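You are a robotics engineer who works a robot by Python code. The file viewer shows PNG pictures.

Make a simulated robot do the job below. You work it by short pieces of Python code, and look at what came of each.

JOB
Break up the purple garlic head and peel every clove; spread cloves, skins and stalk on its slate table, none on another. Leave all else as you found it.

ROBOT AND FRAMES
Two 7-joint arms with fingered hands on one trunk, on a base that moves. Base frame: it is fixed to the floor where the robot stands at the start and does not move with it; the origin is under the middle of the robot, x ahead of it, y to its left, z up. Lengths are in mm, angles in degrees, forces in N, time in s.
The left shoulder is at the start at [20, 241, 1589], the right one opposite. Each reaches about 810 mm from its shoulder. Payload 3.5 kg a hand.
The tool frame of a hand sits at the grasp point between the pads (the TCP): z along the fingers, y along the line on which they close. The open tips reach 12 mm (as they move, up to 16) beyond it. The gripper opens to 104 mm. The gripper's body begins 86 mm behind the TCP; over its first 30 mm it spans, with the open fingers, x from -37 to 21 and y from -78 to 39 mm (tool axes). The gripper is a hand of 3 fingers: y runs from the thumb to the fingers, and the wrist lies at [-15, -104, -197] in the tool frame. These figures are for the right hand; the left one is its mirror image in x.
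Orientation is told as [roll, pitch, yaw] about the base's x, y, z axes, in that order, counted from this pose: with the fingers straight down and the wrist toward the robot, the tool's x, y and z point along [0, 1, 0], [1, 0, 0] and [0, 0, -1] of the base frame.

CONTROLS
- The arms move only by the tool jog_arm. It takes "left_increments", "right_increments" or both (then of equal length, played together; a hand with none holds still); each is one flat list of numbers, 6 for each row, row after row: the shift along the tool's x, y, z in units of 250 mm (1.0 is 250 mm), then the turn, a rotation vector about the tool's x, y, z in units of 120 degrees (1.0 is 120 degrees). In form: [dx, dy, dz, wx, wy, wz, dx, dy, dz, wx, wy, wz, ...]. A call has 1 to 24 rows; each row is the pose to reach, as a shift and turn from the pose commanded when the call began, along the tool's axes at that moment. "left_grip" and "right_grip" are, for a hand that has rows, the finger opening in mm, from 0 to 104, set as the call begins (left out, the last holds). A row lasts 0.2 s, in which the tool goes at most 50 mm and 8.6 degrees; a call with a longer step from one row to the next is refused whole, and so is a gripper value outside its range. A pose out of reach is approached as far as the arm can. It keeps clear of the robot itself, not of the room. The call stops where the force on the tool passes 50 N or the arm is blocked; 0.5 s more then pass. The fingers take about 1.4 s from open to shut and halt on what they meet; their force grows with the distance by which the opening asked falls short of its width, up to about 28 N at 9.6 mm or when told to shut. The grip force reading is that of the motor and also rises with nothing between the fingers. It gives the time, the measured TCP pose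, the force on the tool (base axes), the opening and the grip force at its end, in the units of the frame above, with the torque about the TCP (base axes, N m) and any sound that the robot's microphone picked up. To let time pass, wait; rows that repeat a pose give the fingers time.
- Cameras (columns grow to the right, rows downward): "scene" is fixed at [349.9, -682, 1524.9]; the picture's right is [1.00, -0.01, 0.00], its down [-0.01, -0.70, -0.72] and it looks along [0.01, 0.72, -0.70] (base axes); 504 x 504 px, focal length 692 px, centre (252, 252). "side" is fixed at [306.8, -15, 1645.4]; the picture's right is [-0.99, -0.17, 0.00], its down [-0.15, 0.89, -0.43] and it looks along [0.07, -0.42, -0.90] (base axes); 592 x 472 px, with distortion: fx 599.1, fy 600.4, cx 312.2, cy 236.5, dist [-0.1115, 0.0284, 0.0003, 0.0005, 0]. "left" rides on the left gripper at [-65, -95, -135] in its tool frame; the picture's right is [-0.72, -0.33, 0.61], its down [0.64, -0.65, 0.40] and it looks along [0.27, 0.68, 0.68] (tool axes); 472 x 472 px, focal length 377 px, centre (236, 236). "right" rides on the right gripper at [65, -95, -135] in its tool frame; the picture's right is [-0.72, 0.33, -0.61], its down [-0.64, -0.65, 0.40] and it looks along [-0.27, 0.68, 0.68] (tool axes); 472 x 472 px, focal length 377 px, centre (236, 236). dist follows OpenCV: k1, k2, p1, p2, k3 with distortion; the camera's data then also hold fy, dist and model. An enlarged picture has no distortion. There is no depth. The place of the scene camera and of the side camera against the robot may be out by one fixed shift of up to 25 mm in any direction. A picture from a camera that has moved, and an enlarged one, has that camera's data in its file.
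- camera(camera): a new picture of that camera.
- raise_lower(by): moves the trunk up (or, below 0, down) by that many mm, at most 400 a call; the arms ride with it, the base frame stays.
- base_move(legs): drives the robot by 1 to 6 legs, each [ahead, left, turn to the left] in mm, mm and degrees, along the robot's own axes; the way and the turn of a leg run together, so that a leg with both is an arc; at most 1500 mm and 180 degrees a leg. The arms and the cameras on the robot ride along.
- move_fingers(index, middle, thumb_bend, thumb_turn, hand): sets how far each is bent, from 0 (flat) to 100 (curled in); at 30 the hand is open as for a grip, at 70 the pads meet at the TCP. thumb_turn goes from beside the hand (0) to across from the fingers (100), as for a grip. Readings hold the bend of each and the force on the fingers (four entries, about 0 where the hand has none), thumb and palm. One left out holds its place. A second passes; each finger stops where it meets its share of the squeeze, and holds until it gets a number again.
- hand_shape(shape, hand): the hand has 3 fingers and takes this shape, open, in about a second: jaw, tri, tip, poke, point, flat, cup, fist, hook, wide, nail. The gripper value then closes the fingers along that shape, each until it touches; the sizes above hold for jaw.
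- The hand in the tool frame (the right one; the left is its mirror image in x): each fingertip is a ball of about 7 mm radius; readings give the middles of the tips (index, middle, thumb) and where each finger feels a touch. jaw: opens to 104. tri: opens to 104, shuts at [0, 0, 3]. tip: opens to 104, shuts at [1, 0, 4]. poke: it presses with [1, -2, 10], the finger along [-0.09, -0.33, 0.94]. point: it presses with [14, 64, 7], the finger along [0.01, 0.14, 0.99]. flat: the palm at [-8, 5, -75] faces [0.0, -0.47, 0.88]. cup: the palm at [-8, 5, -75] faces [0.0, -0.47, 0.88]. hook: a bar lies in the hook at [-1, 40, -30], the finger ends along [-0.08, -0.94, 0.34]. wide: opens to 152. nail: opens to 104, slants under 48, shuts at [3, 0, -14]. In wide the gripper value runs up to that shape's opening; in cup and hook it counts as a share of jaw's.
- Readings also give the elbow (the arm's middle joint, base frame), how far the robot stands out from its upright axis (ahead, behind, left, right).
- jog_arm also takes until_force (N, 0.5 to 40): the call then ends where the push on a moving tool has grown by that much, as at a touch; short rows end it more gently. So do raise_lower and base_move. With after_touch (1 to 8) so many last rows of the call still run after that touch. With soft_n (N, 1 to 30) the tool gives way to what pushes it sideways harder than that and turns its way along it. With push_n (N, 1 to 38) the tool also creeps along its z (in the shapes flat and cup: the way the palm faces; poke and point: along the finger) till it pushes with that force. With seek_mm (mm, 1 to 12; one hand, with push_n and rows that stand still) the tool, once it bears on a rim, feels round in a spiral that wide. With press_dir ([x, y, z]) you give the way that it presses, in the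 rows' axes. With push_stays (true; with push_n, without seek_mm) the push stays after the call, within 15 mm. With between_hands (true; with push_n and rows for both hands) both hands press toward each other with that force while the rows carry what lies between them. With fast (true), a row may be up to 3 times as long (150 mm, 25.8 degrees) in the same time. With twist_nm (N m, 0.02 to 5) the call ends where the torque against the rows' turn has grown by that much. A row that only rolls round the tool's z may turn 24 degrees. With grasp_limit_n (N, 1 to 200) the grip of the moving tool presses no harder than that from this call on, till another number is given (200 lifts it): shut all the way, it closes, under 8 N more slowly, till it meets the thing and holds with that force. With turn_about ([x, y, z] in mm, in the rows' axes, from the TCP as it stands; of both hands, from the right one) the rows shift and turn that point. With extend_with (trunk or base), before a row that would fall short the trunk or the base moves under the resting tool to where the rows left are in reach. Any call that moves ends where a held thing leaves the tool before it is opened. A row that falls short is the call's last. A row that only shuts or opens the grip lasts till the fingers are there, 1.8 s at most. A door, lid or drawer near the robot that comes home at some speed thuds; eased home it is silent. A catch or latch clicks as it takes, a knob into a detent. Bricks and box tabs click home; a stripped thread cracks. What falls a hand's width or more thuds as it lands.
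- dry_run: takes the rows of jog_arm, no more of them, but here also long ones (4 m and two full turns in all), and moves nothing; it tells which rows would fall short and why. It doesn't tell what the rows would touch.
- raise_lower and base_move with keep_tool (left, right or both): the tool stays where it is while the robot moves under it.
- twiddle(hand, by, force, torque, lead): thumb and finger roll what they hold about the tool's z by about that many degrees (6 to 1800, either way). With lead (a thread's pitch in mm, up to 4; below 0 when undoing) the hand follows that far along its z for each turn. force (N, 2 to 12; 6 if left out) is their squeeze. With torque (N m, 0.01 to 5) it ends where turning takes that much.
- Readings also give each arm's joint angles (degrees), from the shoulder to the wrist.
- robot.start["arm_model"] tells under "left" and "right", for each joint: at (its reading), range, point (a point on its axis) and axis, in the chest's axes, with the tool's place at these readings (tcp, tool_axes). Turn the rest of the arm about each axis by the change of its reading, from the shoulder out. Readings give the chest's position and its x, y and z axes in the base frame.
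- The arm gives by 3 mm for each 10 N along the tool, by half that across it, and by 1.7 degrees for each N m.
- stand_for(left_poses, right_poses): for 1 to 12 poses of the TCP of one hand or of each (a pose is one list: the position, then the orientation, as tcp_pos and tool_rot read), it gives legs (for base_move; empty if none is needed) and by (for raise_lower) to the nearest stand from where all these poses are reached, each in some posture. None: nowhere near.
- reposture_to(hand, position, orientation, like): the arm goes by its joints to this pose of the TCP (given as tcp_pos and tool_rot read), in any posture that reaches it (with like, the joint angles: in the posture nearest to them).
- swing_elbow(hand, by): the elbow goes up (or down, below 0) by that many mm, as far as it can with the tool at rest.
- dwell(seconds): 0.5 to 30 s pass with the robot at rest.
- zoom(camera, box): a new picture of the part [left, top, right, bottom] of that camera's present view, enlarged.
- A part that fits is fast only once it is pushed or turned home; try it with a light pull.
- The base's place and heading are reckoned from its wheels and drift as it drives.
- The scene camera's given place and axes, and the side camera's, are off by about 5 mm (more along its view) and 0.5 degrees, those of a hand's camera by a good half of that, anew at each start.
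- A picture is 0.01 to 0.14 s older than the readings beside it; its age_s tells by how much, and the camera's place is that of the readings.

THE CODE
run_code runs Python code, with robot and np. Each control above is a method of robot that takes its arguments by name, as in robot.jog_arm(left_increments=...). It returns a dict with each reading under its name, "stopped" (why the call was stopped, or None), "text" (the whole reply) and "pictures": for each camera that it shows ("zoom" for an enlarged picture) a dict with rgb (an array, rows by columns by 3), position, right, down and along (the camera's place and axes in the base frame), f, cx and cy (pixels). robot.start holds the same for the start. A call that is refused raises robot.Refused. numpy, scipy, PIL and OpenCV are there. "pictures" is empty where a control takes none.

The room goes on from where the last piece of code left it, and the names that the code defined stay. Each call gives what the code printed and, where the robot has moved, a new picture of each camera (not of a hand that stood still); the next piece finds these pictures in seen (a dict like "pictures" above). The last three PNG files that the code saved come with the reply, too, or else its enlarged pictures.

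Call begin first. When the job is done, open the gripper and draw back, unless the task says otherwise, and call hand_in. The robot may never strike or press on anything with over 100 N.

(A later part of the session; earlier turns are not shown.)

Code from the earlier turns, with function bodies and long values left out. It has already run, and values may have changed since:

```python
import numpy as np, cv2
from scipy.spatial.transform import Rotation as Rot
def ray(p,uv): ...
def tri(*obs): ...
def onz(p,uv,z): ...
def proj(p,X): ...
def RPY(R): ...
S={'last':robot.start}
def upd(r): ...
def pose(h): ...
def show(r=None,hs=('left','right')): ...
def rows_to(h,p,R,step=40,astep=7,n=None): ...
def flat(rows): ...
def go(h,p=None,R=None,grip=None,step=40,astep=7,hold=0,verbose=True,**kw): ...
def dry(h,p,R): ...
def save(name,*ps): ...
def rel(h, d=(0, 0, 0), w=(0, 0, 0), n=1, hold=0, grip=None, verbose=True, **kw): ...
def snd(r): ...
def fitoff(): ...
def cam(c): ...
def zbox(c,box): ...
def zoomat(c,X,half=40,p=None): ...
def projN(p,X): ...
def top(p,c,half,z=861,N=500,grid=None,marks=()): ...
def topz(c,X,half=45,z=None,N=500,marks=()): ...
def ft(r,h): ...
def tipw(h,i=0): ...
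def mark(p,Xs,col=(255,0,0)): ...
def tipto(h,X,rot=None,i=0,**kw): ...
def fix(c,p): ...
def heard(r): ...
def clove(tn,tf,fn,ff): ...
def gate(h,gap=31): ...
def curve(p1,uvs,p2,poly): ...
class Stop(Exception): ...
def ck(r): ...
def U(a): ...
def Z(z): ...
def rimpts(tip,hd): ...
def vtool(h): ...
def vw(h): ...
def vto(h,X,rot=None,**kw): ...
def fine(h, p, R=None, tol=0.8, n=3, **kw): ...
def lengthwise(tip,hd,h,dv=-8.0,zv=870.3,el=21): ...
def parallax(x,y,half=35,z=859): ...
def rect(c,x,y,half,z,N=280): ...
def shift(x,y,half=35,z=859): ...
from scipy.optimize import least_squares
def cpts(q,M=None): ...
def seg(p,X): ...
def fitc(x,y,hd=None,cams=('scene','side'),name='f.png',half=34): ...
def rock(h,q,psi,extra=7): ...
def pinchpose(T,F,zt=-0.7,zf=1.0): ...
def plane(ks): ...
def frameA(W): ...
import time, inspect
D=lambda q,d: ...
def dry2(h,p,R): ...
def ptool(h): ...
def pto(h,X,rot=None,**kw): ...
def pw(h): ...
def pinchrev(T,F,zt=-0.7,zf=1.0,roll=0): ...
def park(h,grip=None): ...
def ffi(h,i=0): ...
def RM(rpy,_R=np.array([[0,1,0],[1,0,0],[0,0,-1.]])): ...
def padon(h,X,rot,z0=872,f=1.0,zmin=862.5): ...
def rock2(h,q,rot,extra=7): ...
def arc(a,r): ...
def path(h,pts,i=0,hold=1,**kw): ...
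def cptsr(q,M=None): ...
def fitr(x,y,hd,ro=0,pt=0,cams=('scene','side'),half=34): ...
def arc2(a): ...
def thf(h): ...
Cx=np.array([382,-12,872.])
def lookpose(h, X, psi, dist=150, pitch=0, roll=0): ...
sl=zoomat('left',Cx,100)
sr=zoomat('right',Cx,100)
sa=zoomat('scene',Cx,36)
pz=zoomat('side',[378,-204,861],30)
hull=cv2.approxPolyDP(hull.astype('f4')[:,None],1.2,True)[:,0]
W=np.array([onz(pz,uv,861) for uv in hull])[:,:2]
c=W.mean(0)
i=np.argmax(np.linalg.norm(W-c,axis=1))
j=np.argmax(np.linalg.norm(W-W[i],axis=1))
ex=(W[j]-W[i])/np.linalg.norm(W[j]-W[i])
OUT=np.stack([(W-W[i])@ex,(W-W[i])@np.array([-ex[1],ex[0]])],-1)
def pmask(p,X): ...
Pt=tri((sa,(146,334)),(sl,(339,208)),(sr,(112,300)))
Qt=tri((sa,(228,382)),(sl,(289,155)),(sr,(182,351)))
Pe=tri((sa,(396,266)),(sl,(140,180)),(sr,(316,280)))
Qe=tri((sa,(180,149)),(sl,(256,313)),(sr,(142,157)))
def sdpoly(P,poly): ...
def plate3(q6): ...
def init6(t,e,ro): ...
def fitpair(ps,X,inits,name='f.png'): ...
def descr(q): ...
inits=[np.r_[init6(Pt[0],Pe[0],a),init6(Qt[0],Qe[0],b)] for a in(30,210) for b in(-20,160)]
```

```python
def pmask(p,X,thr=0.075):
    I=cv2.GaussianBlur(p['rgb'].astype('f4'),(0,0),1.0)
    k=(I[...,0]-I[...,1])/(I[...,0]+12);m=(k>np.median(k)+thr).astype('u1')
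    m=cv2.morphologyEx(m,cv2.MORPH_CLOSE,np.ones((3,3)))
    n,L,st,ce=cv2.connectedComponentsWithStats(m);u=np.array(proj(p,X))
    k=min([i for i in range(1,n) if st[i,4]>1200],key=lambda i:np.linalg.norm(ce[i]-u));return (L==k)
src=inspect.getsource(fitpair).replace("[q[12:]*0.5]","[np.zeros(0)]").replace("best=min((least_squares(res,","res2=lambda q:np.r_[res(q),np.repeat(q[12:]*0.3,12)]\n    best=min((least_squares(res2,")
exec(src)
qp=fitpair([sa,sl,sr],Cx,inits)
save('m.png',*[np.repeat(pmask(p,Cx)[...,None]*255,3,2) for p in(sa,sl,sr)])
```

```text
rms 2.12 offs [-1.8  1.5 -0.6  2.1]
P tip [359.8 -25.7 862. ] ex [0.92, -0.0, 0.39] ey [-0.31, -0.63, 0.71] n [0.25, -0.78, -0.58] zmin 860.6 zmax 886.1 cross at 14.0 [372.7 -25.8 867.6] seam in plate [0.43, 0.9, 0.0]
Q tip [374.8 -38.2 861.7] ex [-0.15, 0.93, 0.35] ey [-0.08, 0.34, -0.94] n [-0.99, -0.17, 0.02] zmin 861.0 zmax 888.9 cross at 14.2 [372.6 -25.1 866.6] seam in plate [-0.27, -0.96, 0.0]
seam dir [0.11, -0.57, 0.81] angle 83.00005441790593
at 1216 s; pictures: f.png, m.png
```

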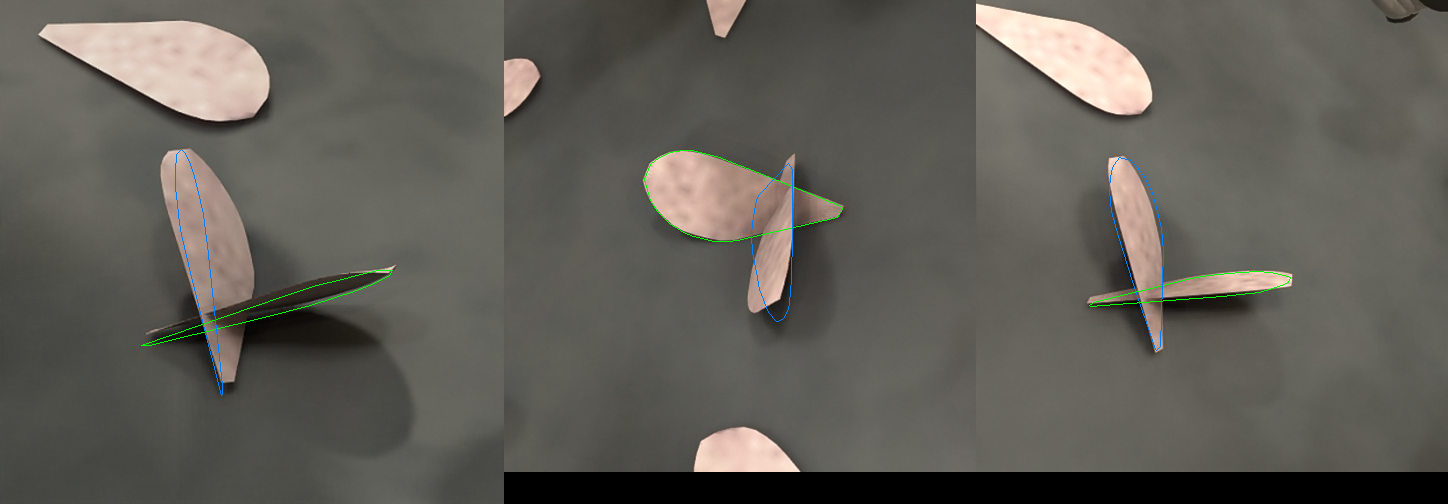

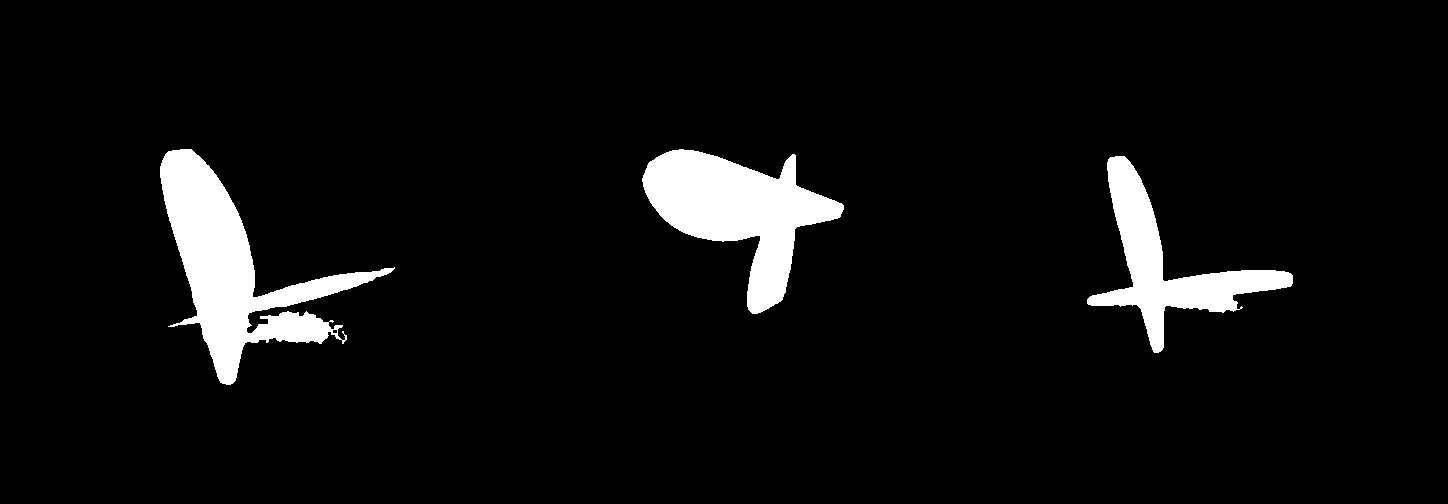

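```python
def pmask(p,X,thr=0.08):
    I=cv2.GaussianBlur(p['rgb'].astype('f4'),(0,0),1.0)
    k=(I[...,0]-I[...,1])/(I[...,0]+12);m=((k>np.median(k)+thr)&(I[...,0]>0.62*np.median(I[...,0]))).astype('u1')
    m=cv2.morphologyEx(m,cv2.MORPH_CLOSE,np.ones((3,3)))
    n,L,st,ce=cv2.connectedComponentsWithStats(m);u=np.array(proj(p,X))
    k=min([i for i in range(1,n) if st[i,4]>1200],key=lambda i:np.linalg.norm(ce[i]-u));return (L==k)
inits=[np.r_[qp[:6],init6(Qt[0],Qe[0],b)] for b in(-35,35,145,215)]+[np.r_[init6(Pt[0],Pe[0],210),init6(Qt[0],Qe[0],b)] for b in(-35,145)]
qp=fitpair([sa,sl,sr],Cx,inits)
```

```text
rms 0.63 offs [ 0.2  0.5 -2.   3.3]
P tip [361.  -24.1 864. ] ex [0.93, -0.01, 0.36] ey [-0.28, -0.64, 0.72] n [0.22, -0.77, -0.6] zmin 862.3 zmax 886.4 cross at 13.9 [374.  -24.3 869. ] seam in plate [-0.34, 0.94, -0.0]
Q tip [375.  -38.6 865.8] ex [-0.12, 0.96, 0.27] ey [-0.66, -0.28, 0.69] n [0.74, -0.1, 0.67] zmin 862.3 zmax 884.0 cross at 14.3 [373.4 -24.9 869.6] seam in plate [-0.36, 0.93, 0.0]
seam dir [-0.58, -0.6, 0.55] angle 80.60634440639195
at 1216 s; pictures: f.png
```

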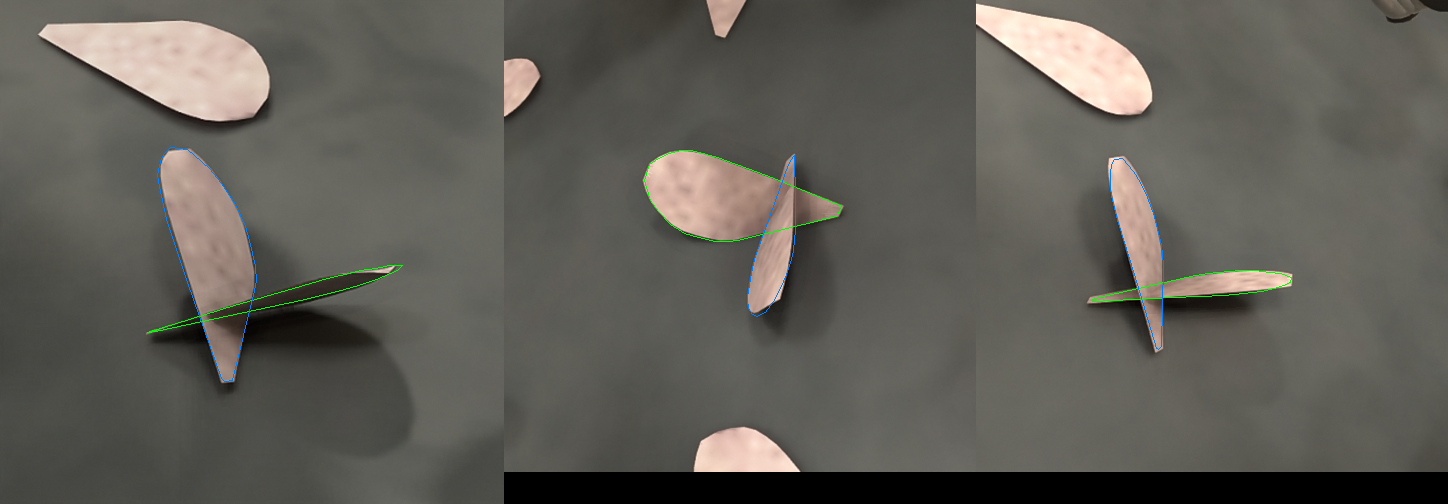

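```python
ck(go('right',[270,-400,1070],[0,0,10],verbose=False))
rel('left',hold=6,grip=10,grasp_limit_n=200,verbose=False)
X=np.array([382.6,-13.8,0]);rot=[0,0,-40]
ck(pto('left',X+Z(925),rot,verbose=False))
ck(pto('left',X+Z(895),rot,step=6,hold=1,until_force=2,verbose=False))
e=X+Z(895)-pw('left');print(e);rel('left',e,hold=1,verbose=False)
r=pto('left',X+Z(885),rot,step=2,hold=1,until_force=2);ft(r,'left');print(tipw('left',0),tipw('left',2))
Cx=np.array([380,-17,872.])
def look3(n='a.png',C=None,hl=85,hs=38):
    C=Cx if C is None else C
    save(n,zoomat('left',C,hl),zoomat('scene',C,hs),zoomat('right',C,40) if False else zoomat('left',C,45))
look3()
```

```text
[ 1.5  0.7 -1.1]
t 1224.6 stopped None {}
  left p [384.0, -13.7, 889.0] rot [0.2, -0.2, -39.9] F [-1.3, 0.5, 0.7] T [0.0, 0.01, 0.01] open 9.3 gf 0.1 ff [0.1, 0.0, 0.0, 0.0, 0.0, 0.0]
   tips [[-1.4, 11.2, 4.1], [8.7, -2.9, -46.7], [-0.7, -12.7, 3.2]] touch None
[391.7 -22.  884.9] [373.8  -6.1 885.8]
at 1225 s; pictures: scene, right, left, side, a.png
```

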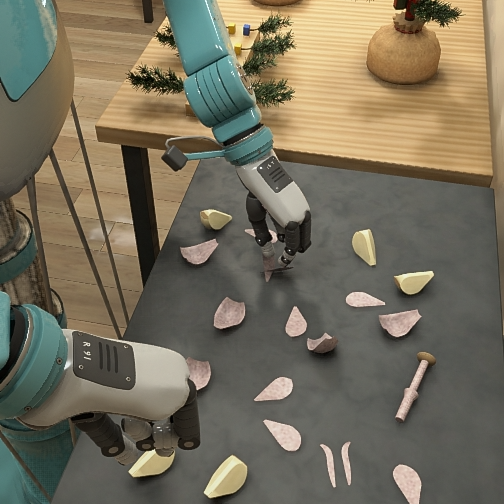

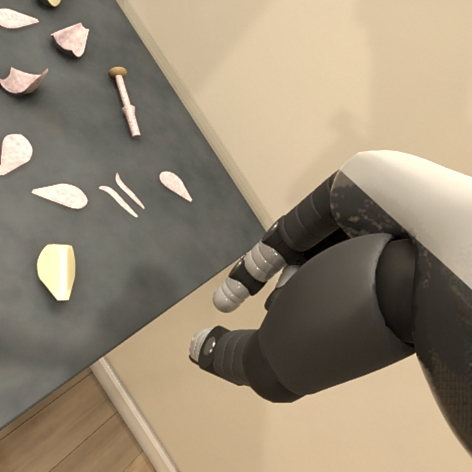

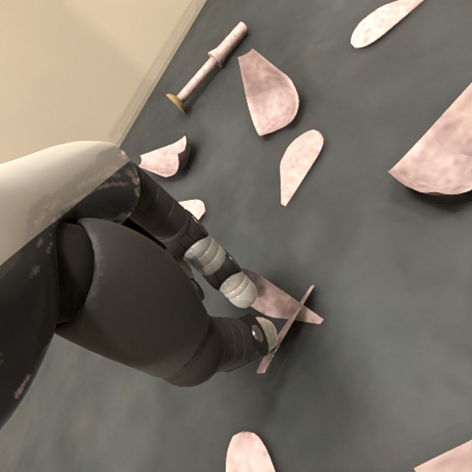

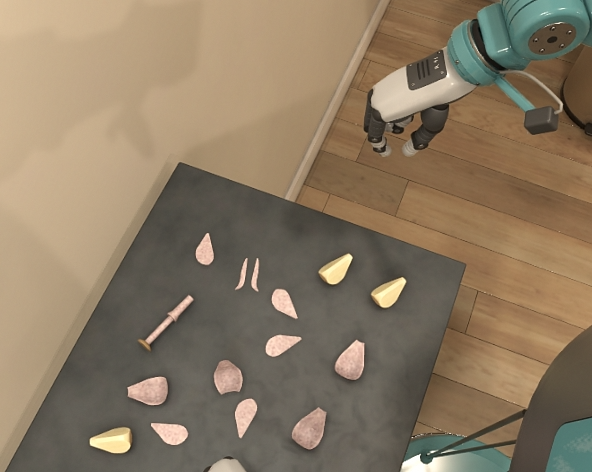

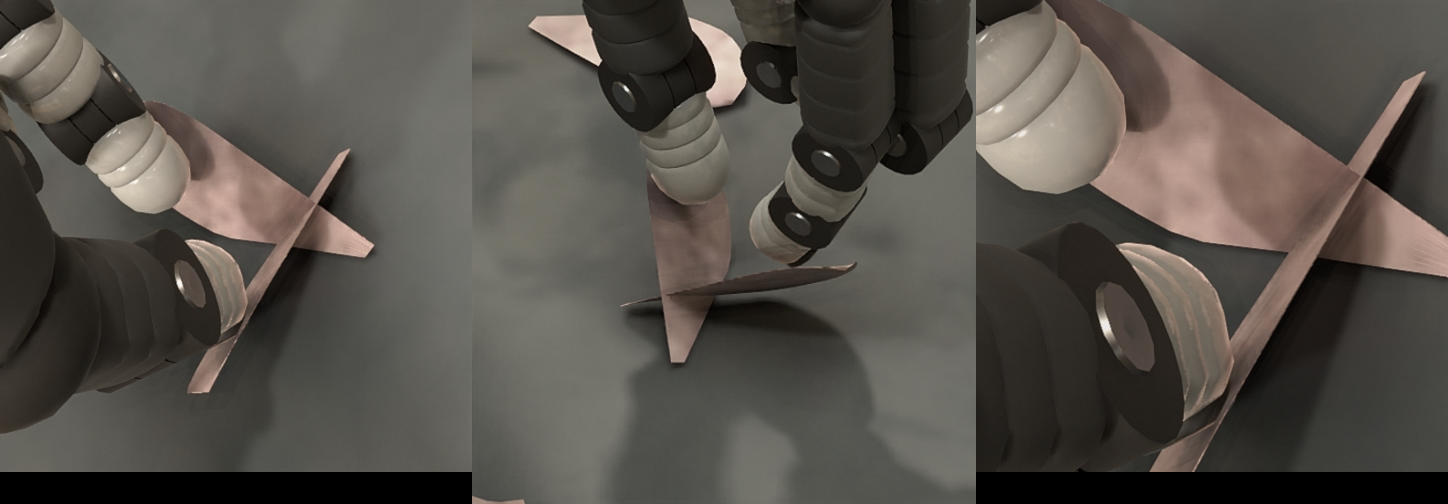

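```python
def st(r,h='left'): print(np.round(pw(h),1),'F',r[h+'_wrist_force'],'ff',r[h+'_finger forces'][0],r[h+'_finger forces'][4],'open',r[h+'_opening'],heard(r),(r['stopped'] or '')[:60])
rel('left',[-1.5,-1.5,0],hold=1,verbose=False)
ims=[]
for k in range(4):
    r=rel('left',[0,0,-1.6],hold=2,verbose=False);st(r)
    if k in(1,3):ims+=[zoomat('scene',Cx,36)]
    if r['left_wrist_force'][2]>12:break
save('a.png',*ims,zoomat('left',Cx,85))
```

```text
[383.1 -15.9 883.5] F [-0.1, 0.1, -0.1] ff 0.0 0.0 open 9.3 None 
[383.4 -15.5 881.3] F [0.6, -0.2, 0.7] ff 0.1 0.1 open 9.3 None 
[382.1 -15.4 880.4] F [-0.3, 0.4, 0.2] ff 0.1 0.1 open 9.3 None 
[380.1 -15.1 878.3] F [0.8, 0.8, 0.2] ff 0.1 0.0 open 9.3 None
at 1229 s; pictures: scene, left, side, a.png
```

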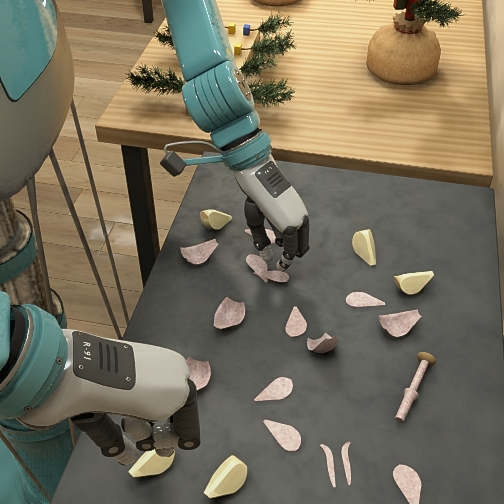

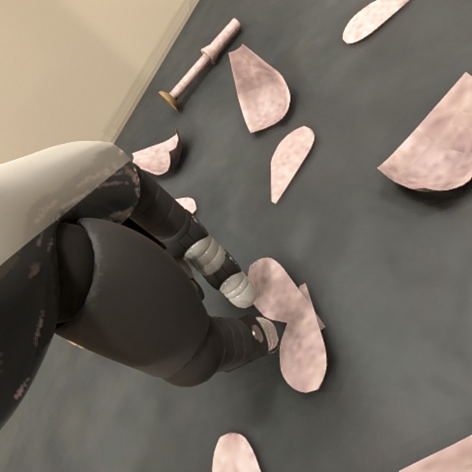

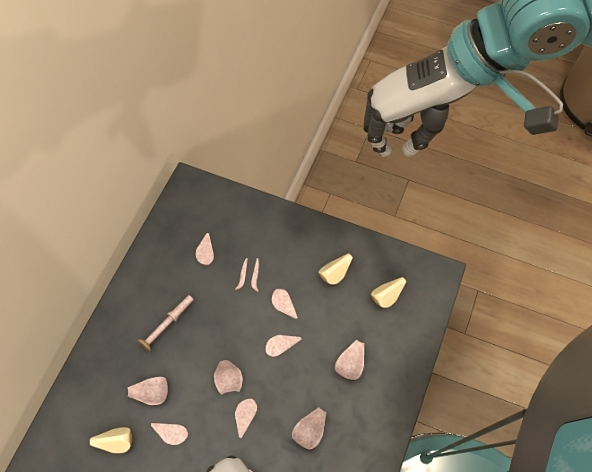

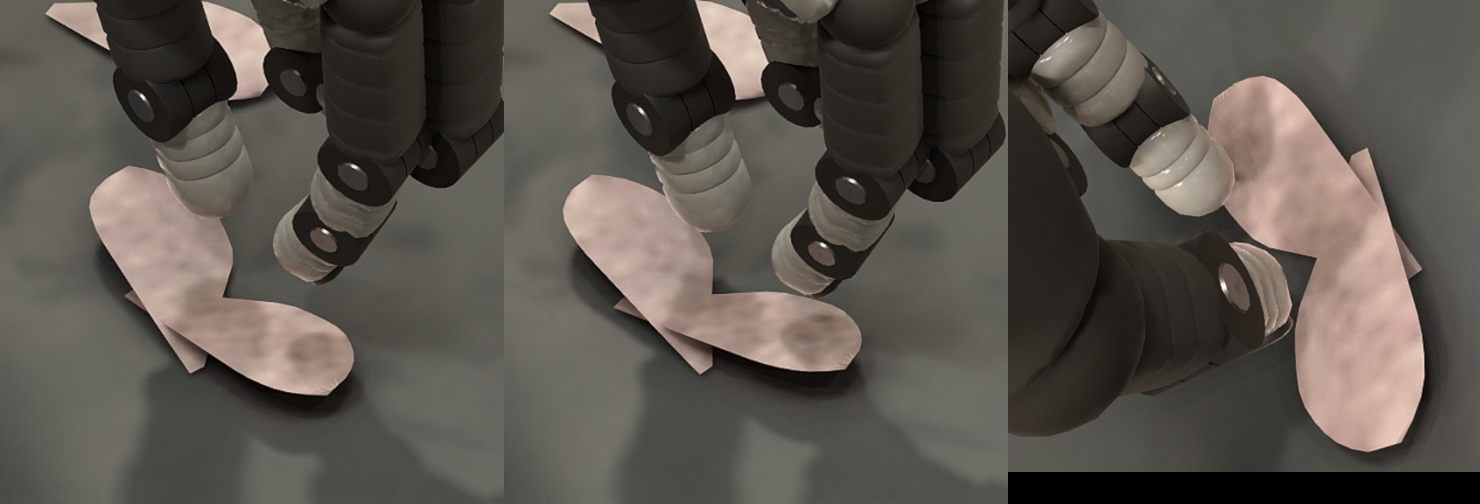

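```python
ck(rel('left',[0,0,30],n=6,verbose=False))
ck(go('left',[410,30,945],[0,0,-45],verbose=False))
Cx=np.array([374,-22,864.])
sa=zoomat('scene',Cx,36);sl=zoomat('left',Cx,100)
save('a.png',sa,sl,top(sa,Cx,45,z=863));save('b.png',top(sl,Cx,45,z=863))
```

```text
at 1233 s; pictures: scene, left, side, a.png, b.png
```

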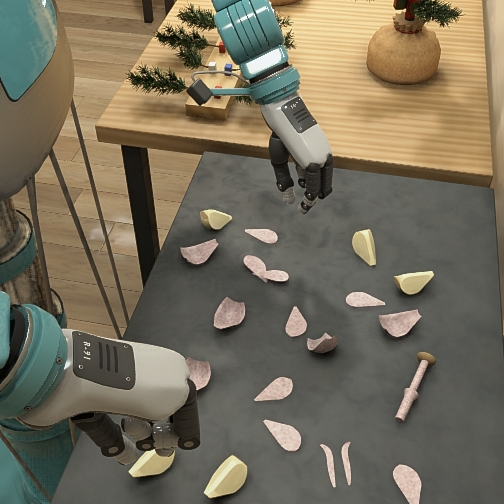

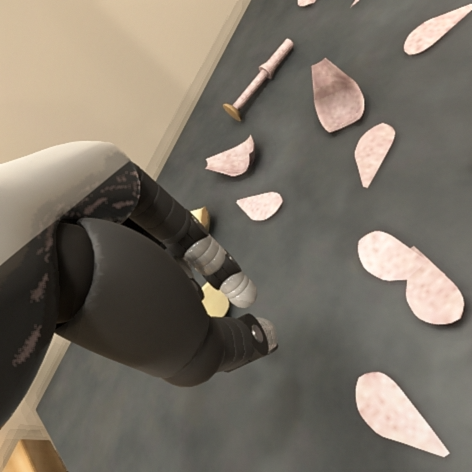

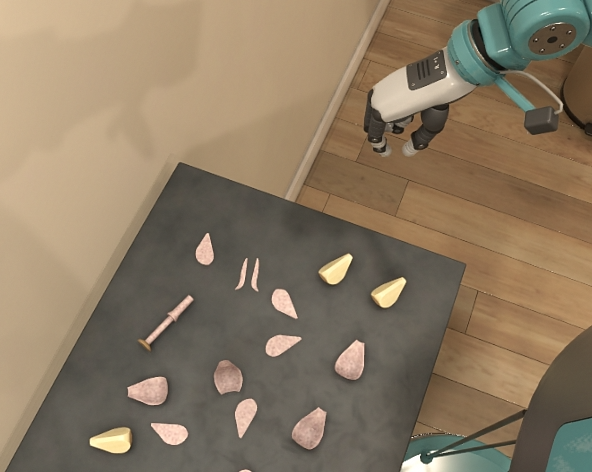

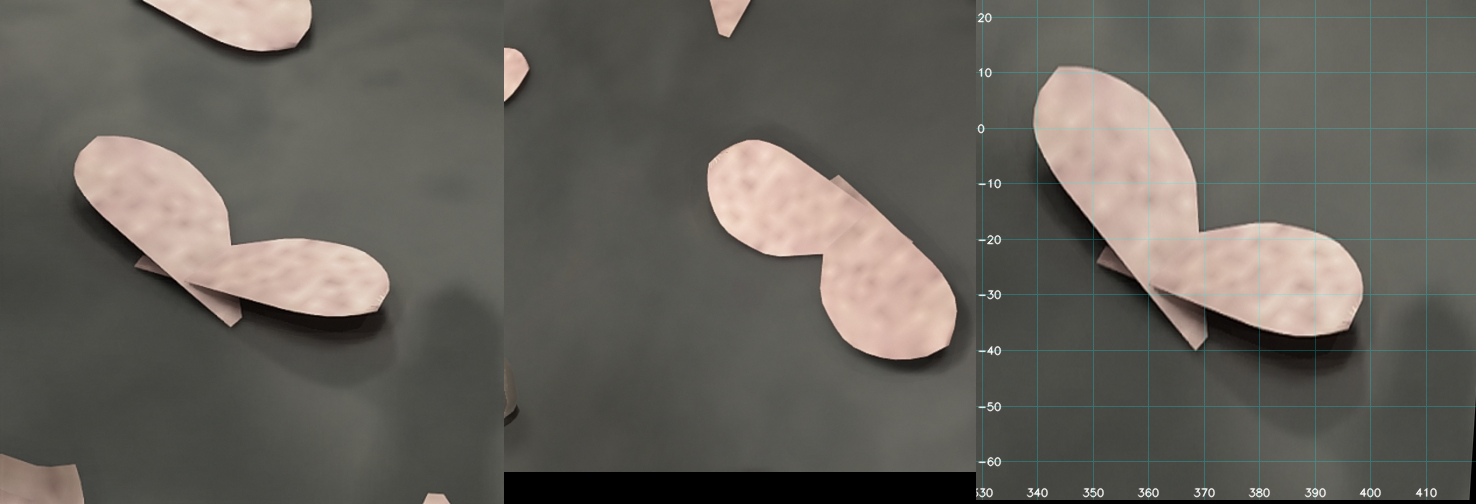

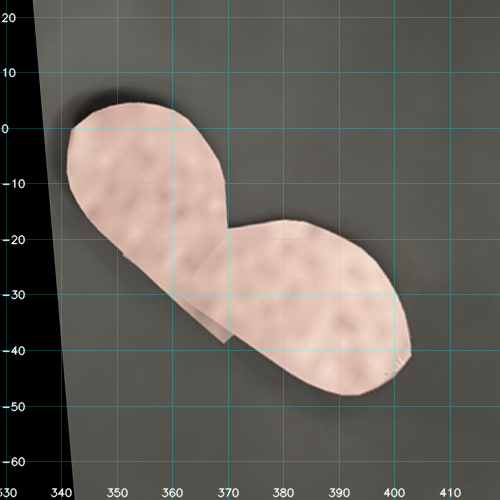

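```python
upd(robot.hand_shape(shape='poke',hand='left'));r=upd(robot.dwell(seconds=0.8));ft(r,'left')
X=np.array([387,-31.5,0.]);rot=[0,-17,-45]
Rm=RM(rot);t=np.array(r['left_fingertips'],float);print([(Rm@(x-t[0])).round(0) for x in t[1:]],Rm@np.array([0.09,-0.33,0.94]))
ck(tipto('left',X+Z(915),rot,verbose=False))
ck(tipto('left',X+Z(882),rot,step=6,hold=1,until_force=2,verbose=False))
e=X+Z(882)-tipw('left',0);print(e);rel('left',e,hold=1,verbose=False)
r=tipto('left',X+Z(864),rot,step=1.5,until_force=4);ft(r,'left');print(tipw('left',0))
save('a.png',zoomat('scene',Cx,36),zoomat('left',Cx,100))
```

```text
tips [[-1.9, 0.3, 2.7], [9.2, -4.1, -47.2], [-6.4, -2.9, -41.1]] touch None
[array([-5., 21., 46.]), array([-14.,   8.,  41.])] [ 0.   0.1 -1. ]
[0.3 0.9 0.8]
t 1241.8 stopped stopped in row 14 (left hand): the force on the tool changed by as much as was asked; the commanded pose now lies on the row's line, as far along as the tool got {}
  left p [388.1, -29.4, 869.1] rot [-0.2, -16.9, -45.1] F [0.3, 0.8, 0.2] T [0.03, -0.01, 0.0] open 0.0 gf 0.0 ff [0.2, 0.0, 0.0, 0.0, 0.0, 0.0]
   tips [[-1.6, -0.8, 2.7], [9.2, -4.1, -47.2], [-6.4, -2.9, -41.1]] touch None
[387.  -30.5 866.3]
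at 1242 s; pictures: scene, left, side, a.png
```

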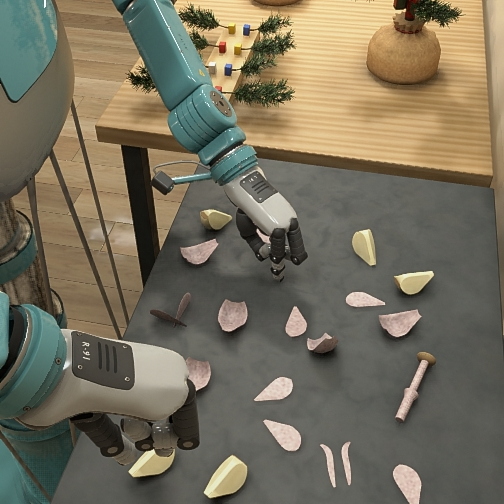

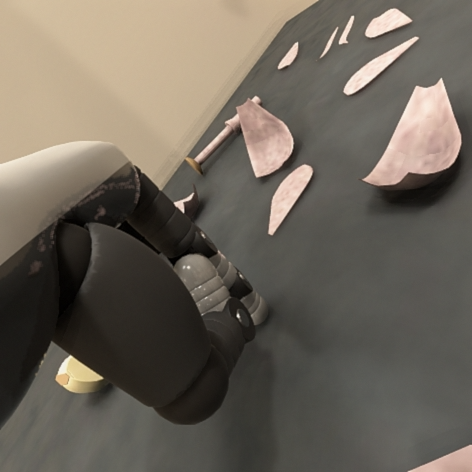

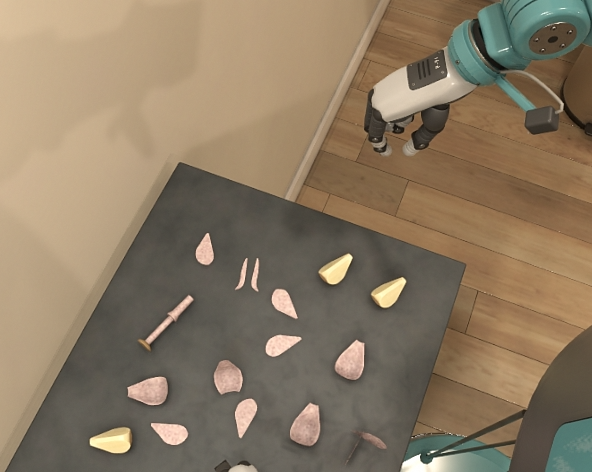

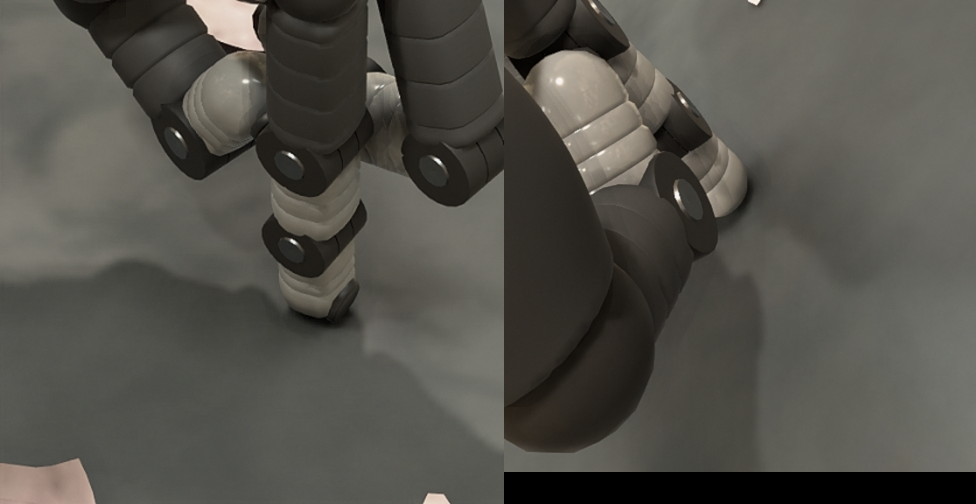

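```python
ck(rel('left',[0,0,70],n=6,verbose=False))
upd(robot.hand_shape(shape='tip',hand='left'))
ck(go('left',[330,30,975],[0,0,-55],verbose=False))
Cx=np.array([245,-100,870.])
sa=zoomat('scene',Cx,36);sb=zoomat('side',Cx,36);sl=zoomat('left',Cx,90)
save('a.png',sa,sb,sl);save('b.png',topz('side',[260,-110,861],80),topz('scene',[260,-110,861],80))
```

```text
at 1245 s; pictures: scene, left, side, a.png, b.png
```

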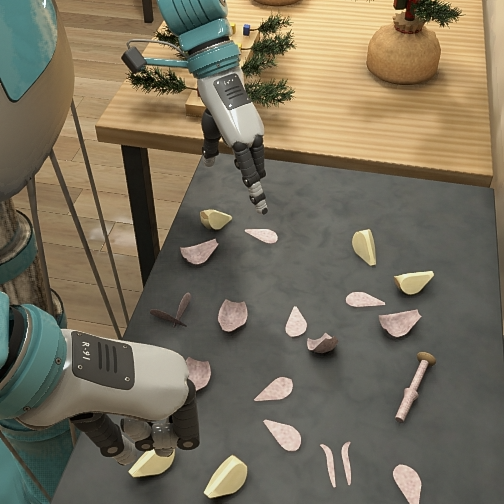

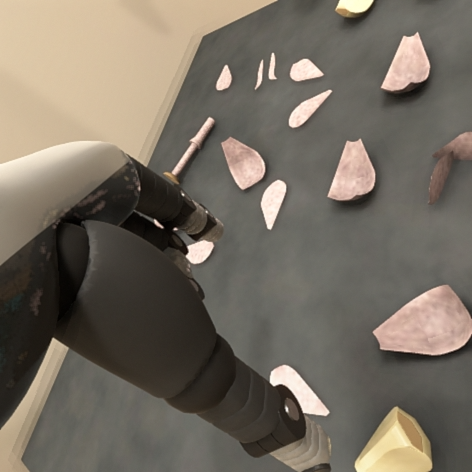

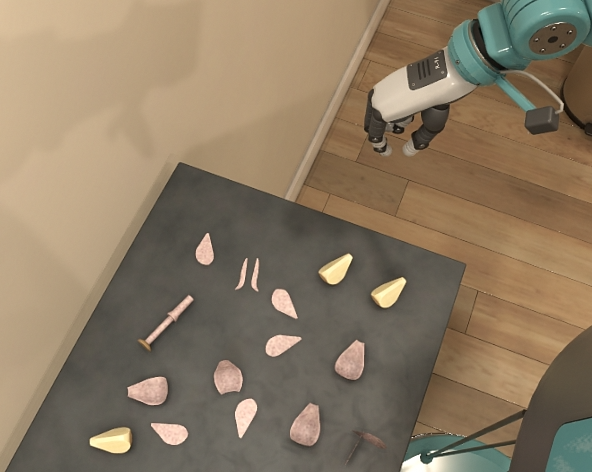

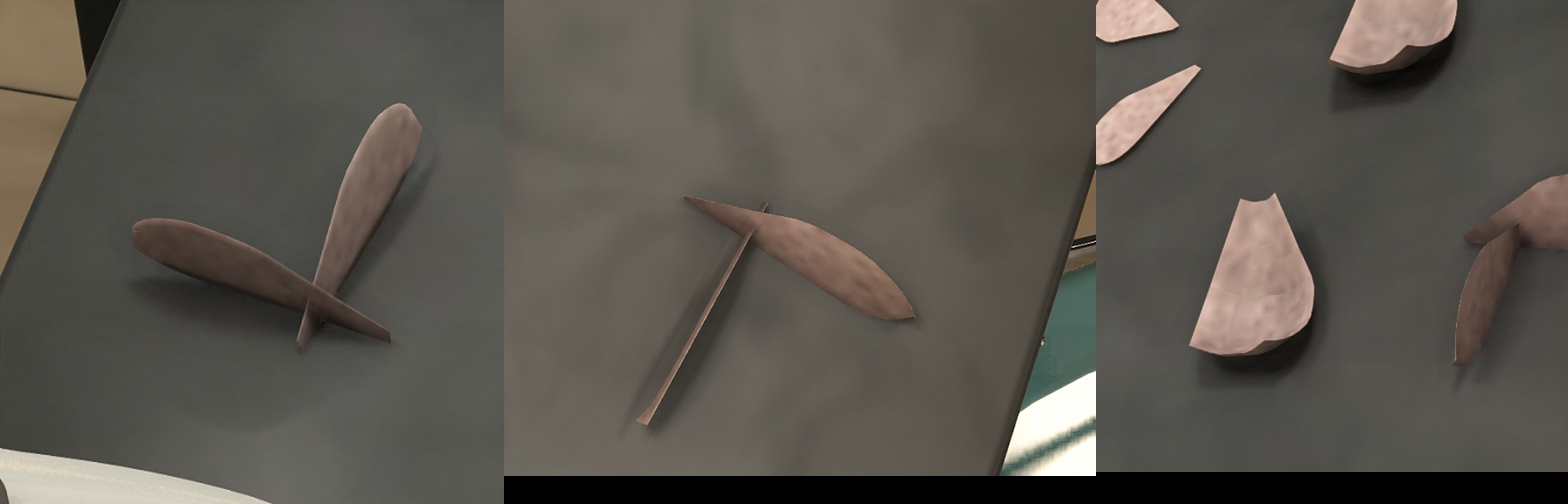

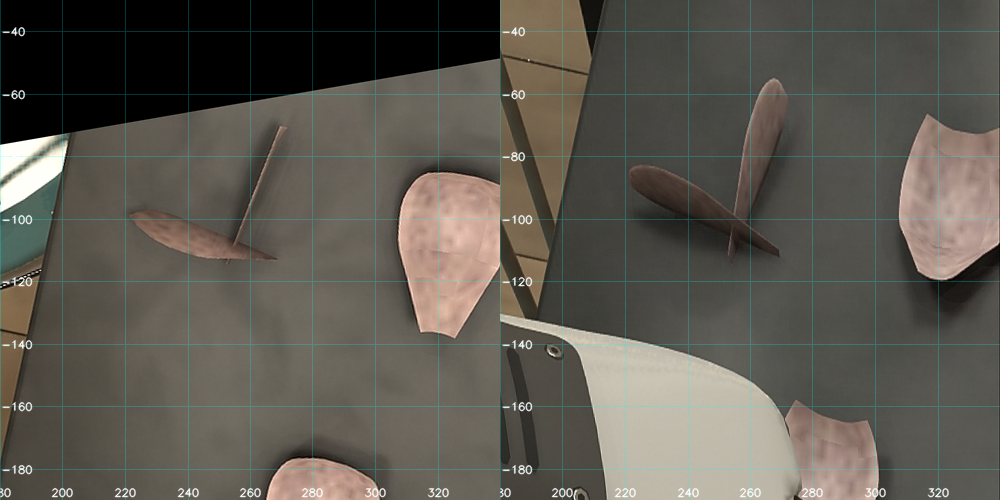

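```python
At=tri((sa,(301,347)),(sb,(262,204)));Ae=tri((sa,(420,128)),(sb,(140,423)));Bt=tri((sa,(389,338)),(sb,(182,198)));Be=tri((sa,(134,232)),(sb,(410,316)))
print(At,Ae,Bt,Be)
def pmask(p,X,thr=0.07):
    I=cv2.GaussianBlur(p['rgb'].astype('f4'),(0,0),0.8)
    k=(I[...,0]-I[...,1])/(I[...,0]+12);m=((k>np.median(k)+thr)&(I[...,0]>0.55*np.median(I[...,0]))).astype('u1')
    m=cv2.morphologyEx(m,cv2.MORPH_CLOSE,np.ones((5,5)))
    n,L,st,ce=cv2.connectedComponentsWithStats(m);u=np.array(proj(p,X))
    k=min([i for i in range(1,n) if st[i,4]>1200],key=lambda i:np.linalg.norm(ce[i]-u));return (L==k)
inits=[np.r_[init6(At[0],Ae[0],a),init6(Bt[0],Be[0],b)] for a in(170,190) for b in(165,195)]
qp=fitpair([sa,sb],Cx,inits)
save('m.png',*[np.repeat(pmask(p,Cx)[...,None]*255,3,2) for p in(sa,sb)])
```

```text
(array([ 253.3, -114.2,  862.3]), array([0.5, 0.5])) (array([271.7, -69.8, 870.2]), array([1., 1.])) (array([ 268.8, -112.6,  862.7]), array([0.4, 0.4])) (array([223.6, -97.2, 873.6]), array([0.5, 0.5]))
rms 0.4 offs [ 0.4 -0.3]
P tip [ 253.6 -113.5  862.1] ex [0.36, 0.91, 0.2] ey [0.11, 0.17, -0.98] n [-0.93, 0.37, -0.04] zmin 858.7 zmax 884.2 cross at 7.1 [ 256.1 -107.1  863.5] seam in plate [-0.06, -1.0, -0.0]
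Q tip [ 269.7 -112.1  862.2] ex [-0.92, 0.29, 0.26] ey [-0.16, 0.33, -0.93] n [-0.36, -0.9, -0.25] zmin 861.2 zmax 886.0 cross at 15.2 [ 255.8 -107.7  866.1] seam in plate [0.31, -0.95, -0.0]
seam dir [-0.13, -0.22, 0.97] angle 89.66133522312356
at 1245 s; pictures: f.png, m.png
```

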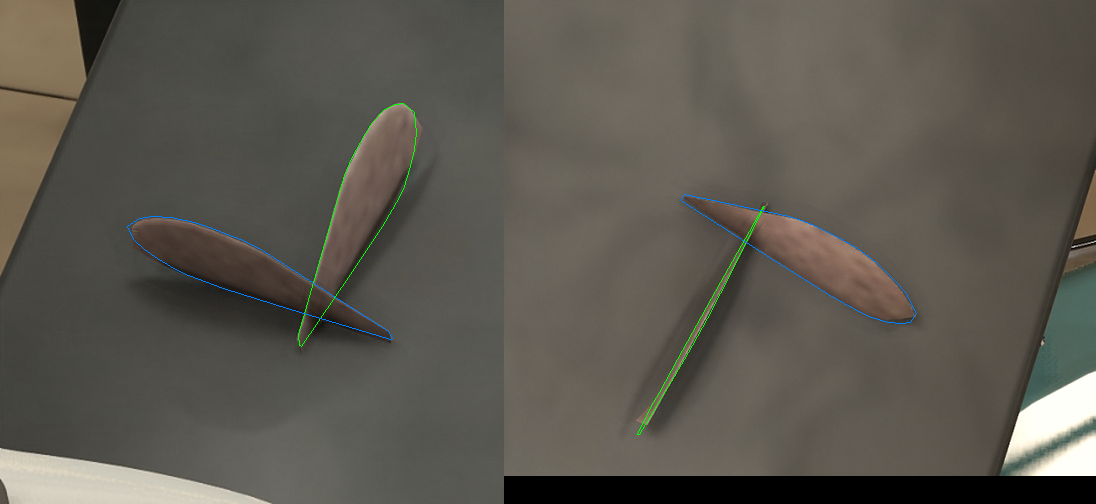

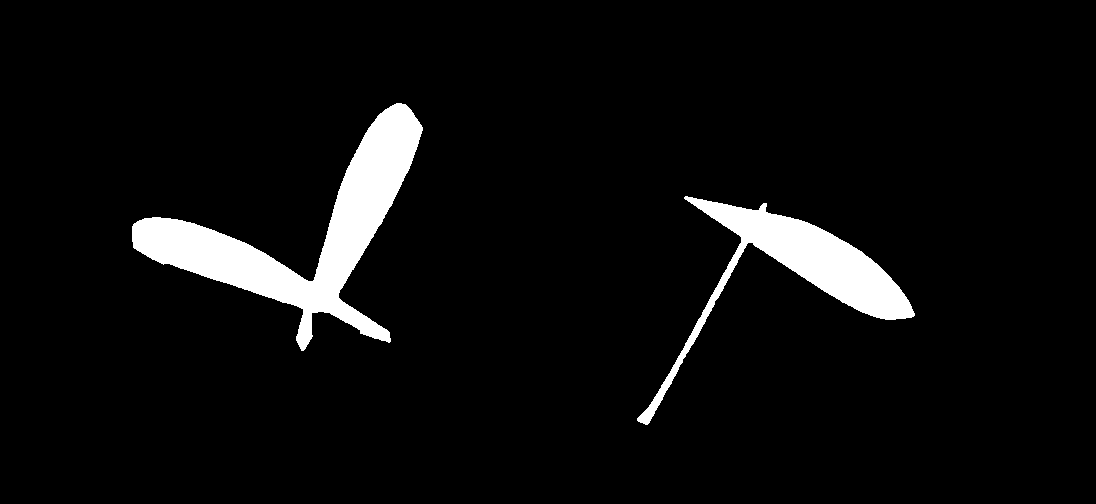

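```python
def onplate(q6,a,b):
    Rm=Rot.from_rotvec(q6[3:]).as_matrix();return q6[:3]+Rm[:,0]*a+Rm[:,1]*b
XB=onplate(qp[6:12],37,-2.5);print(XB)
ck(go('left',[400,110,1020],[0,0,-30],verbose=False))
rel('right',hold=5,grip=18,grasp_limit_n=200,verbose=False)
ck(go('right',[270,-230,990],[0,-10,68],verbose=False))
for ro in(0,-10,-20):dry2('right',XB+Z(3),[ro,-10,68])
print(S['last']['right_joint angles'])
```

```text
[ 236.1 -102.1  874.2]
right [ 236. -102.  877.] [  0. -10.  68.] every row is in reach
right [ 236. -102.  877.] [-10. -10.  68.] every row is in reach
right [ 236. -102.  877.] [-20. -10.  68.] every row is in reach
[-15.8, 58.3, -19.9, 116.4, 83.2, -40.0, -56.9]
at 1251 s; pictures: scene, right, left, side
```

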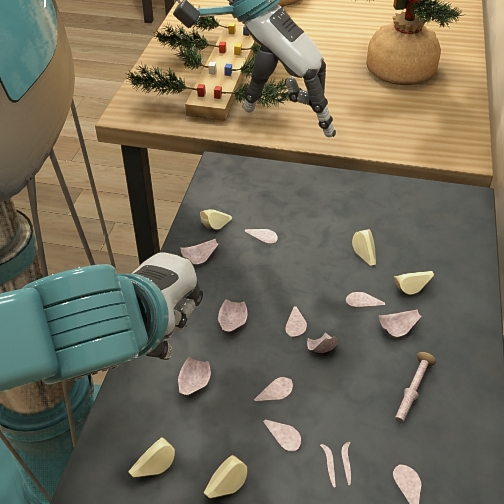

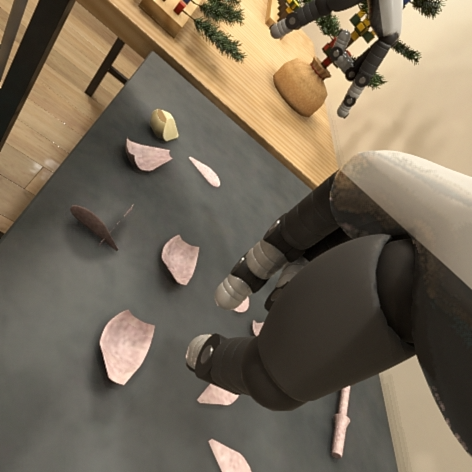

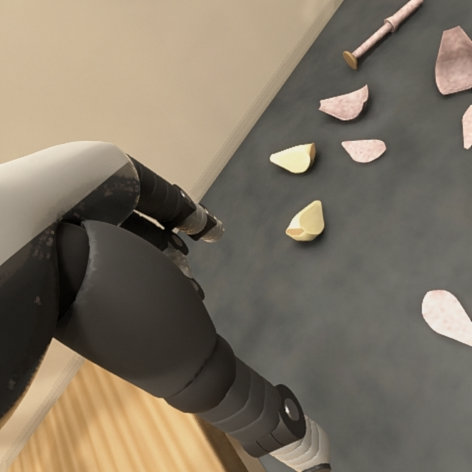

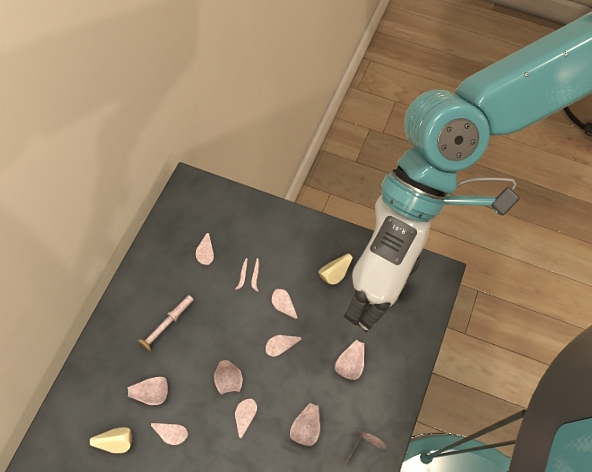

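```python
XB=onplate(qp[6:12],35,-2.5)+[1.5,1,0];rotR=[-15,-10,68]
ck(pto('right',XB+Z(50),rotR,verbose=False))
ck(pto('right',XB+Z(22),rotR,step=6,hold=1,until_force=2,verbose=False))
e=XB+Z(22)-pw('right');print(e);rel('right',e,hold=1,verbose=False)
r=ck(pto('right',XB,rotR,step=3,hold=1,until_force=2));print(tipw('right',0),tipw('right',2))
Cx=XB+[12,0,-3]
save('a.png',zoomat('right',Cx,110),zoomat('scene',Cx,40),zoomat('side',Cx,40))
```

```text
[-0.9  1.4  0.4]
t 1256.3 stopped None {}
  right p [238.3, -101.5, 875.9] rot [-14.8, -9.7, 68.1] F [0.2, -0.4, -0.3] T [-0.03, -0.03, 0.02] open 15.8 gf 0.2 ff [0.1, 0.0, 0.0, 0.0, 0.0, 0.1]
[244.9 -87.3 874.7] [ 232.7 -117.1  870.1]
at 1256 s; pictures: scene, right, side, a.png
```

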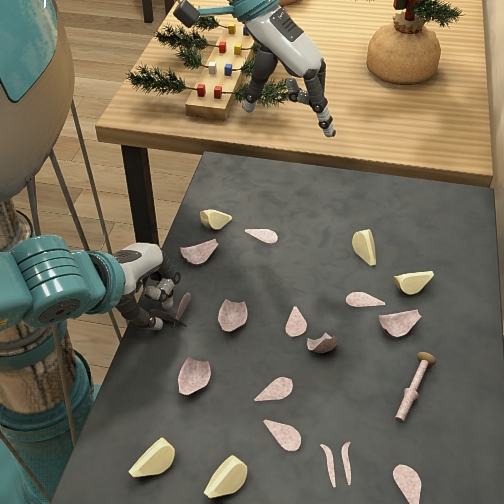

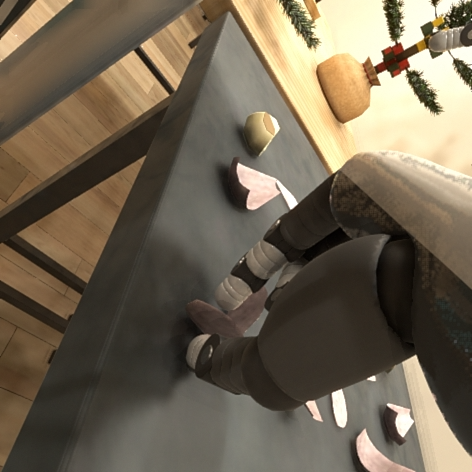

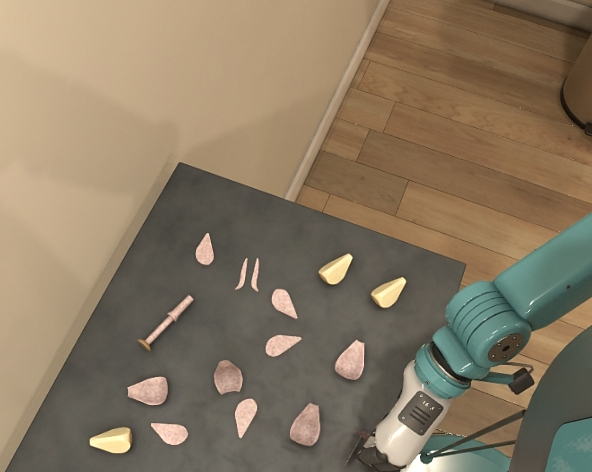

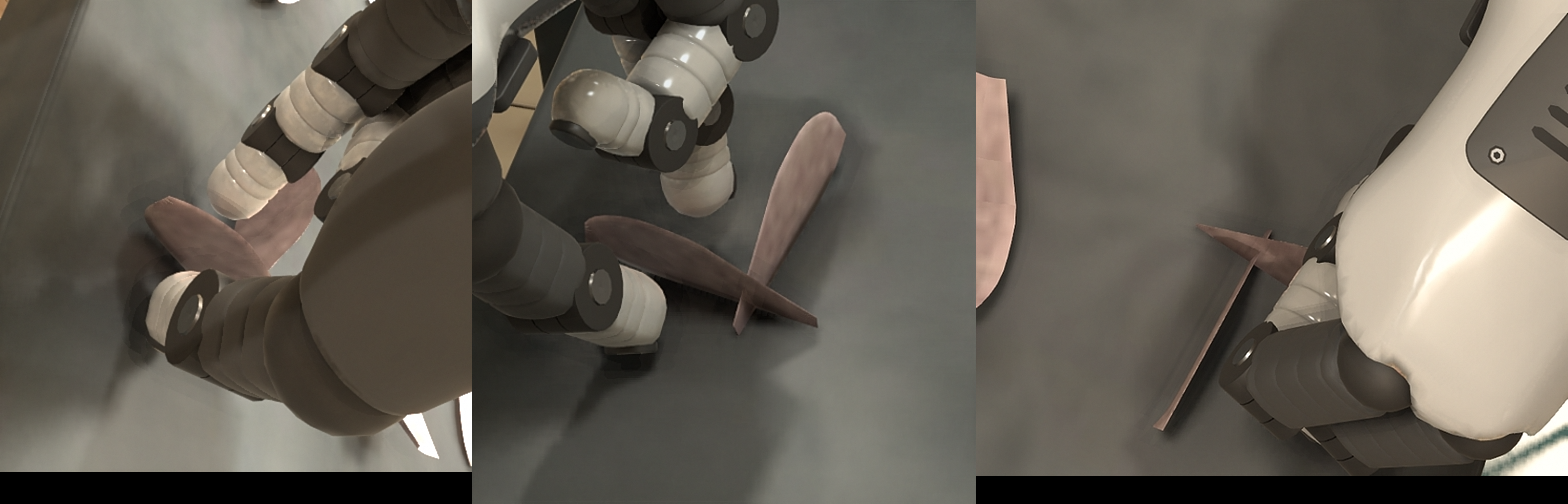

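```python
rel('right',[-2.7,0.9,1.5],hold=1,verbose=False)
r=rel('right',hold=5,grip=0,grasp_limit_n=4);ft(r,'right')
a=zoomat('scene',Cx,40)
r=rel('right',[3,0,12],n=4,hold=1);ft(r,'right')
save('a.png',a,zoomat('right',Cx+Z(12),110),zoomat('scene',Cx+Z(12),40))
```

```text
t 1258.6 stopped None {}
  right p [236.4, -102.0, 878.8] rot [-14.8, -9.7, 68.1] F [-0.7, 0.3, -0.4] T [-0.01, -0.03, -0.02] open 0.1 gf 3.9 ff [3.6, 0.1, 0.1, 0.0, 3.6, 0.0]
   tips [[1.9, 4.4, 3.5], [-8.8, -3.0, -54.0], [-0.6, -7.8, 3.1]] touch [[1.6, -0.8, 2.9], None, [1.2, -2.5, 3.1]]
t 1259.9 stopped None {}
  right p [239.6, -101.6, 890.3] rot [-14.8, -9.7, 68.1] F [-0.1, -0.1, 0.1] T [0.01, 0.02, -0.01] open 0.1 gf 4.1 ff [3.7, 0.1, 0.1, 0.0, 3.7, 0.1]
   tips [[1.9, 4.4, 3.5], [-8.7, -3.3, -55.6], [-0.6, -7.8, 3.1]] touch [[1.5, -1.2, 2.9], None, [1.0, -2.1, 2.7]]
at 1260 s; pictures: scene, right, side, a.png
```

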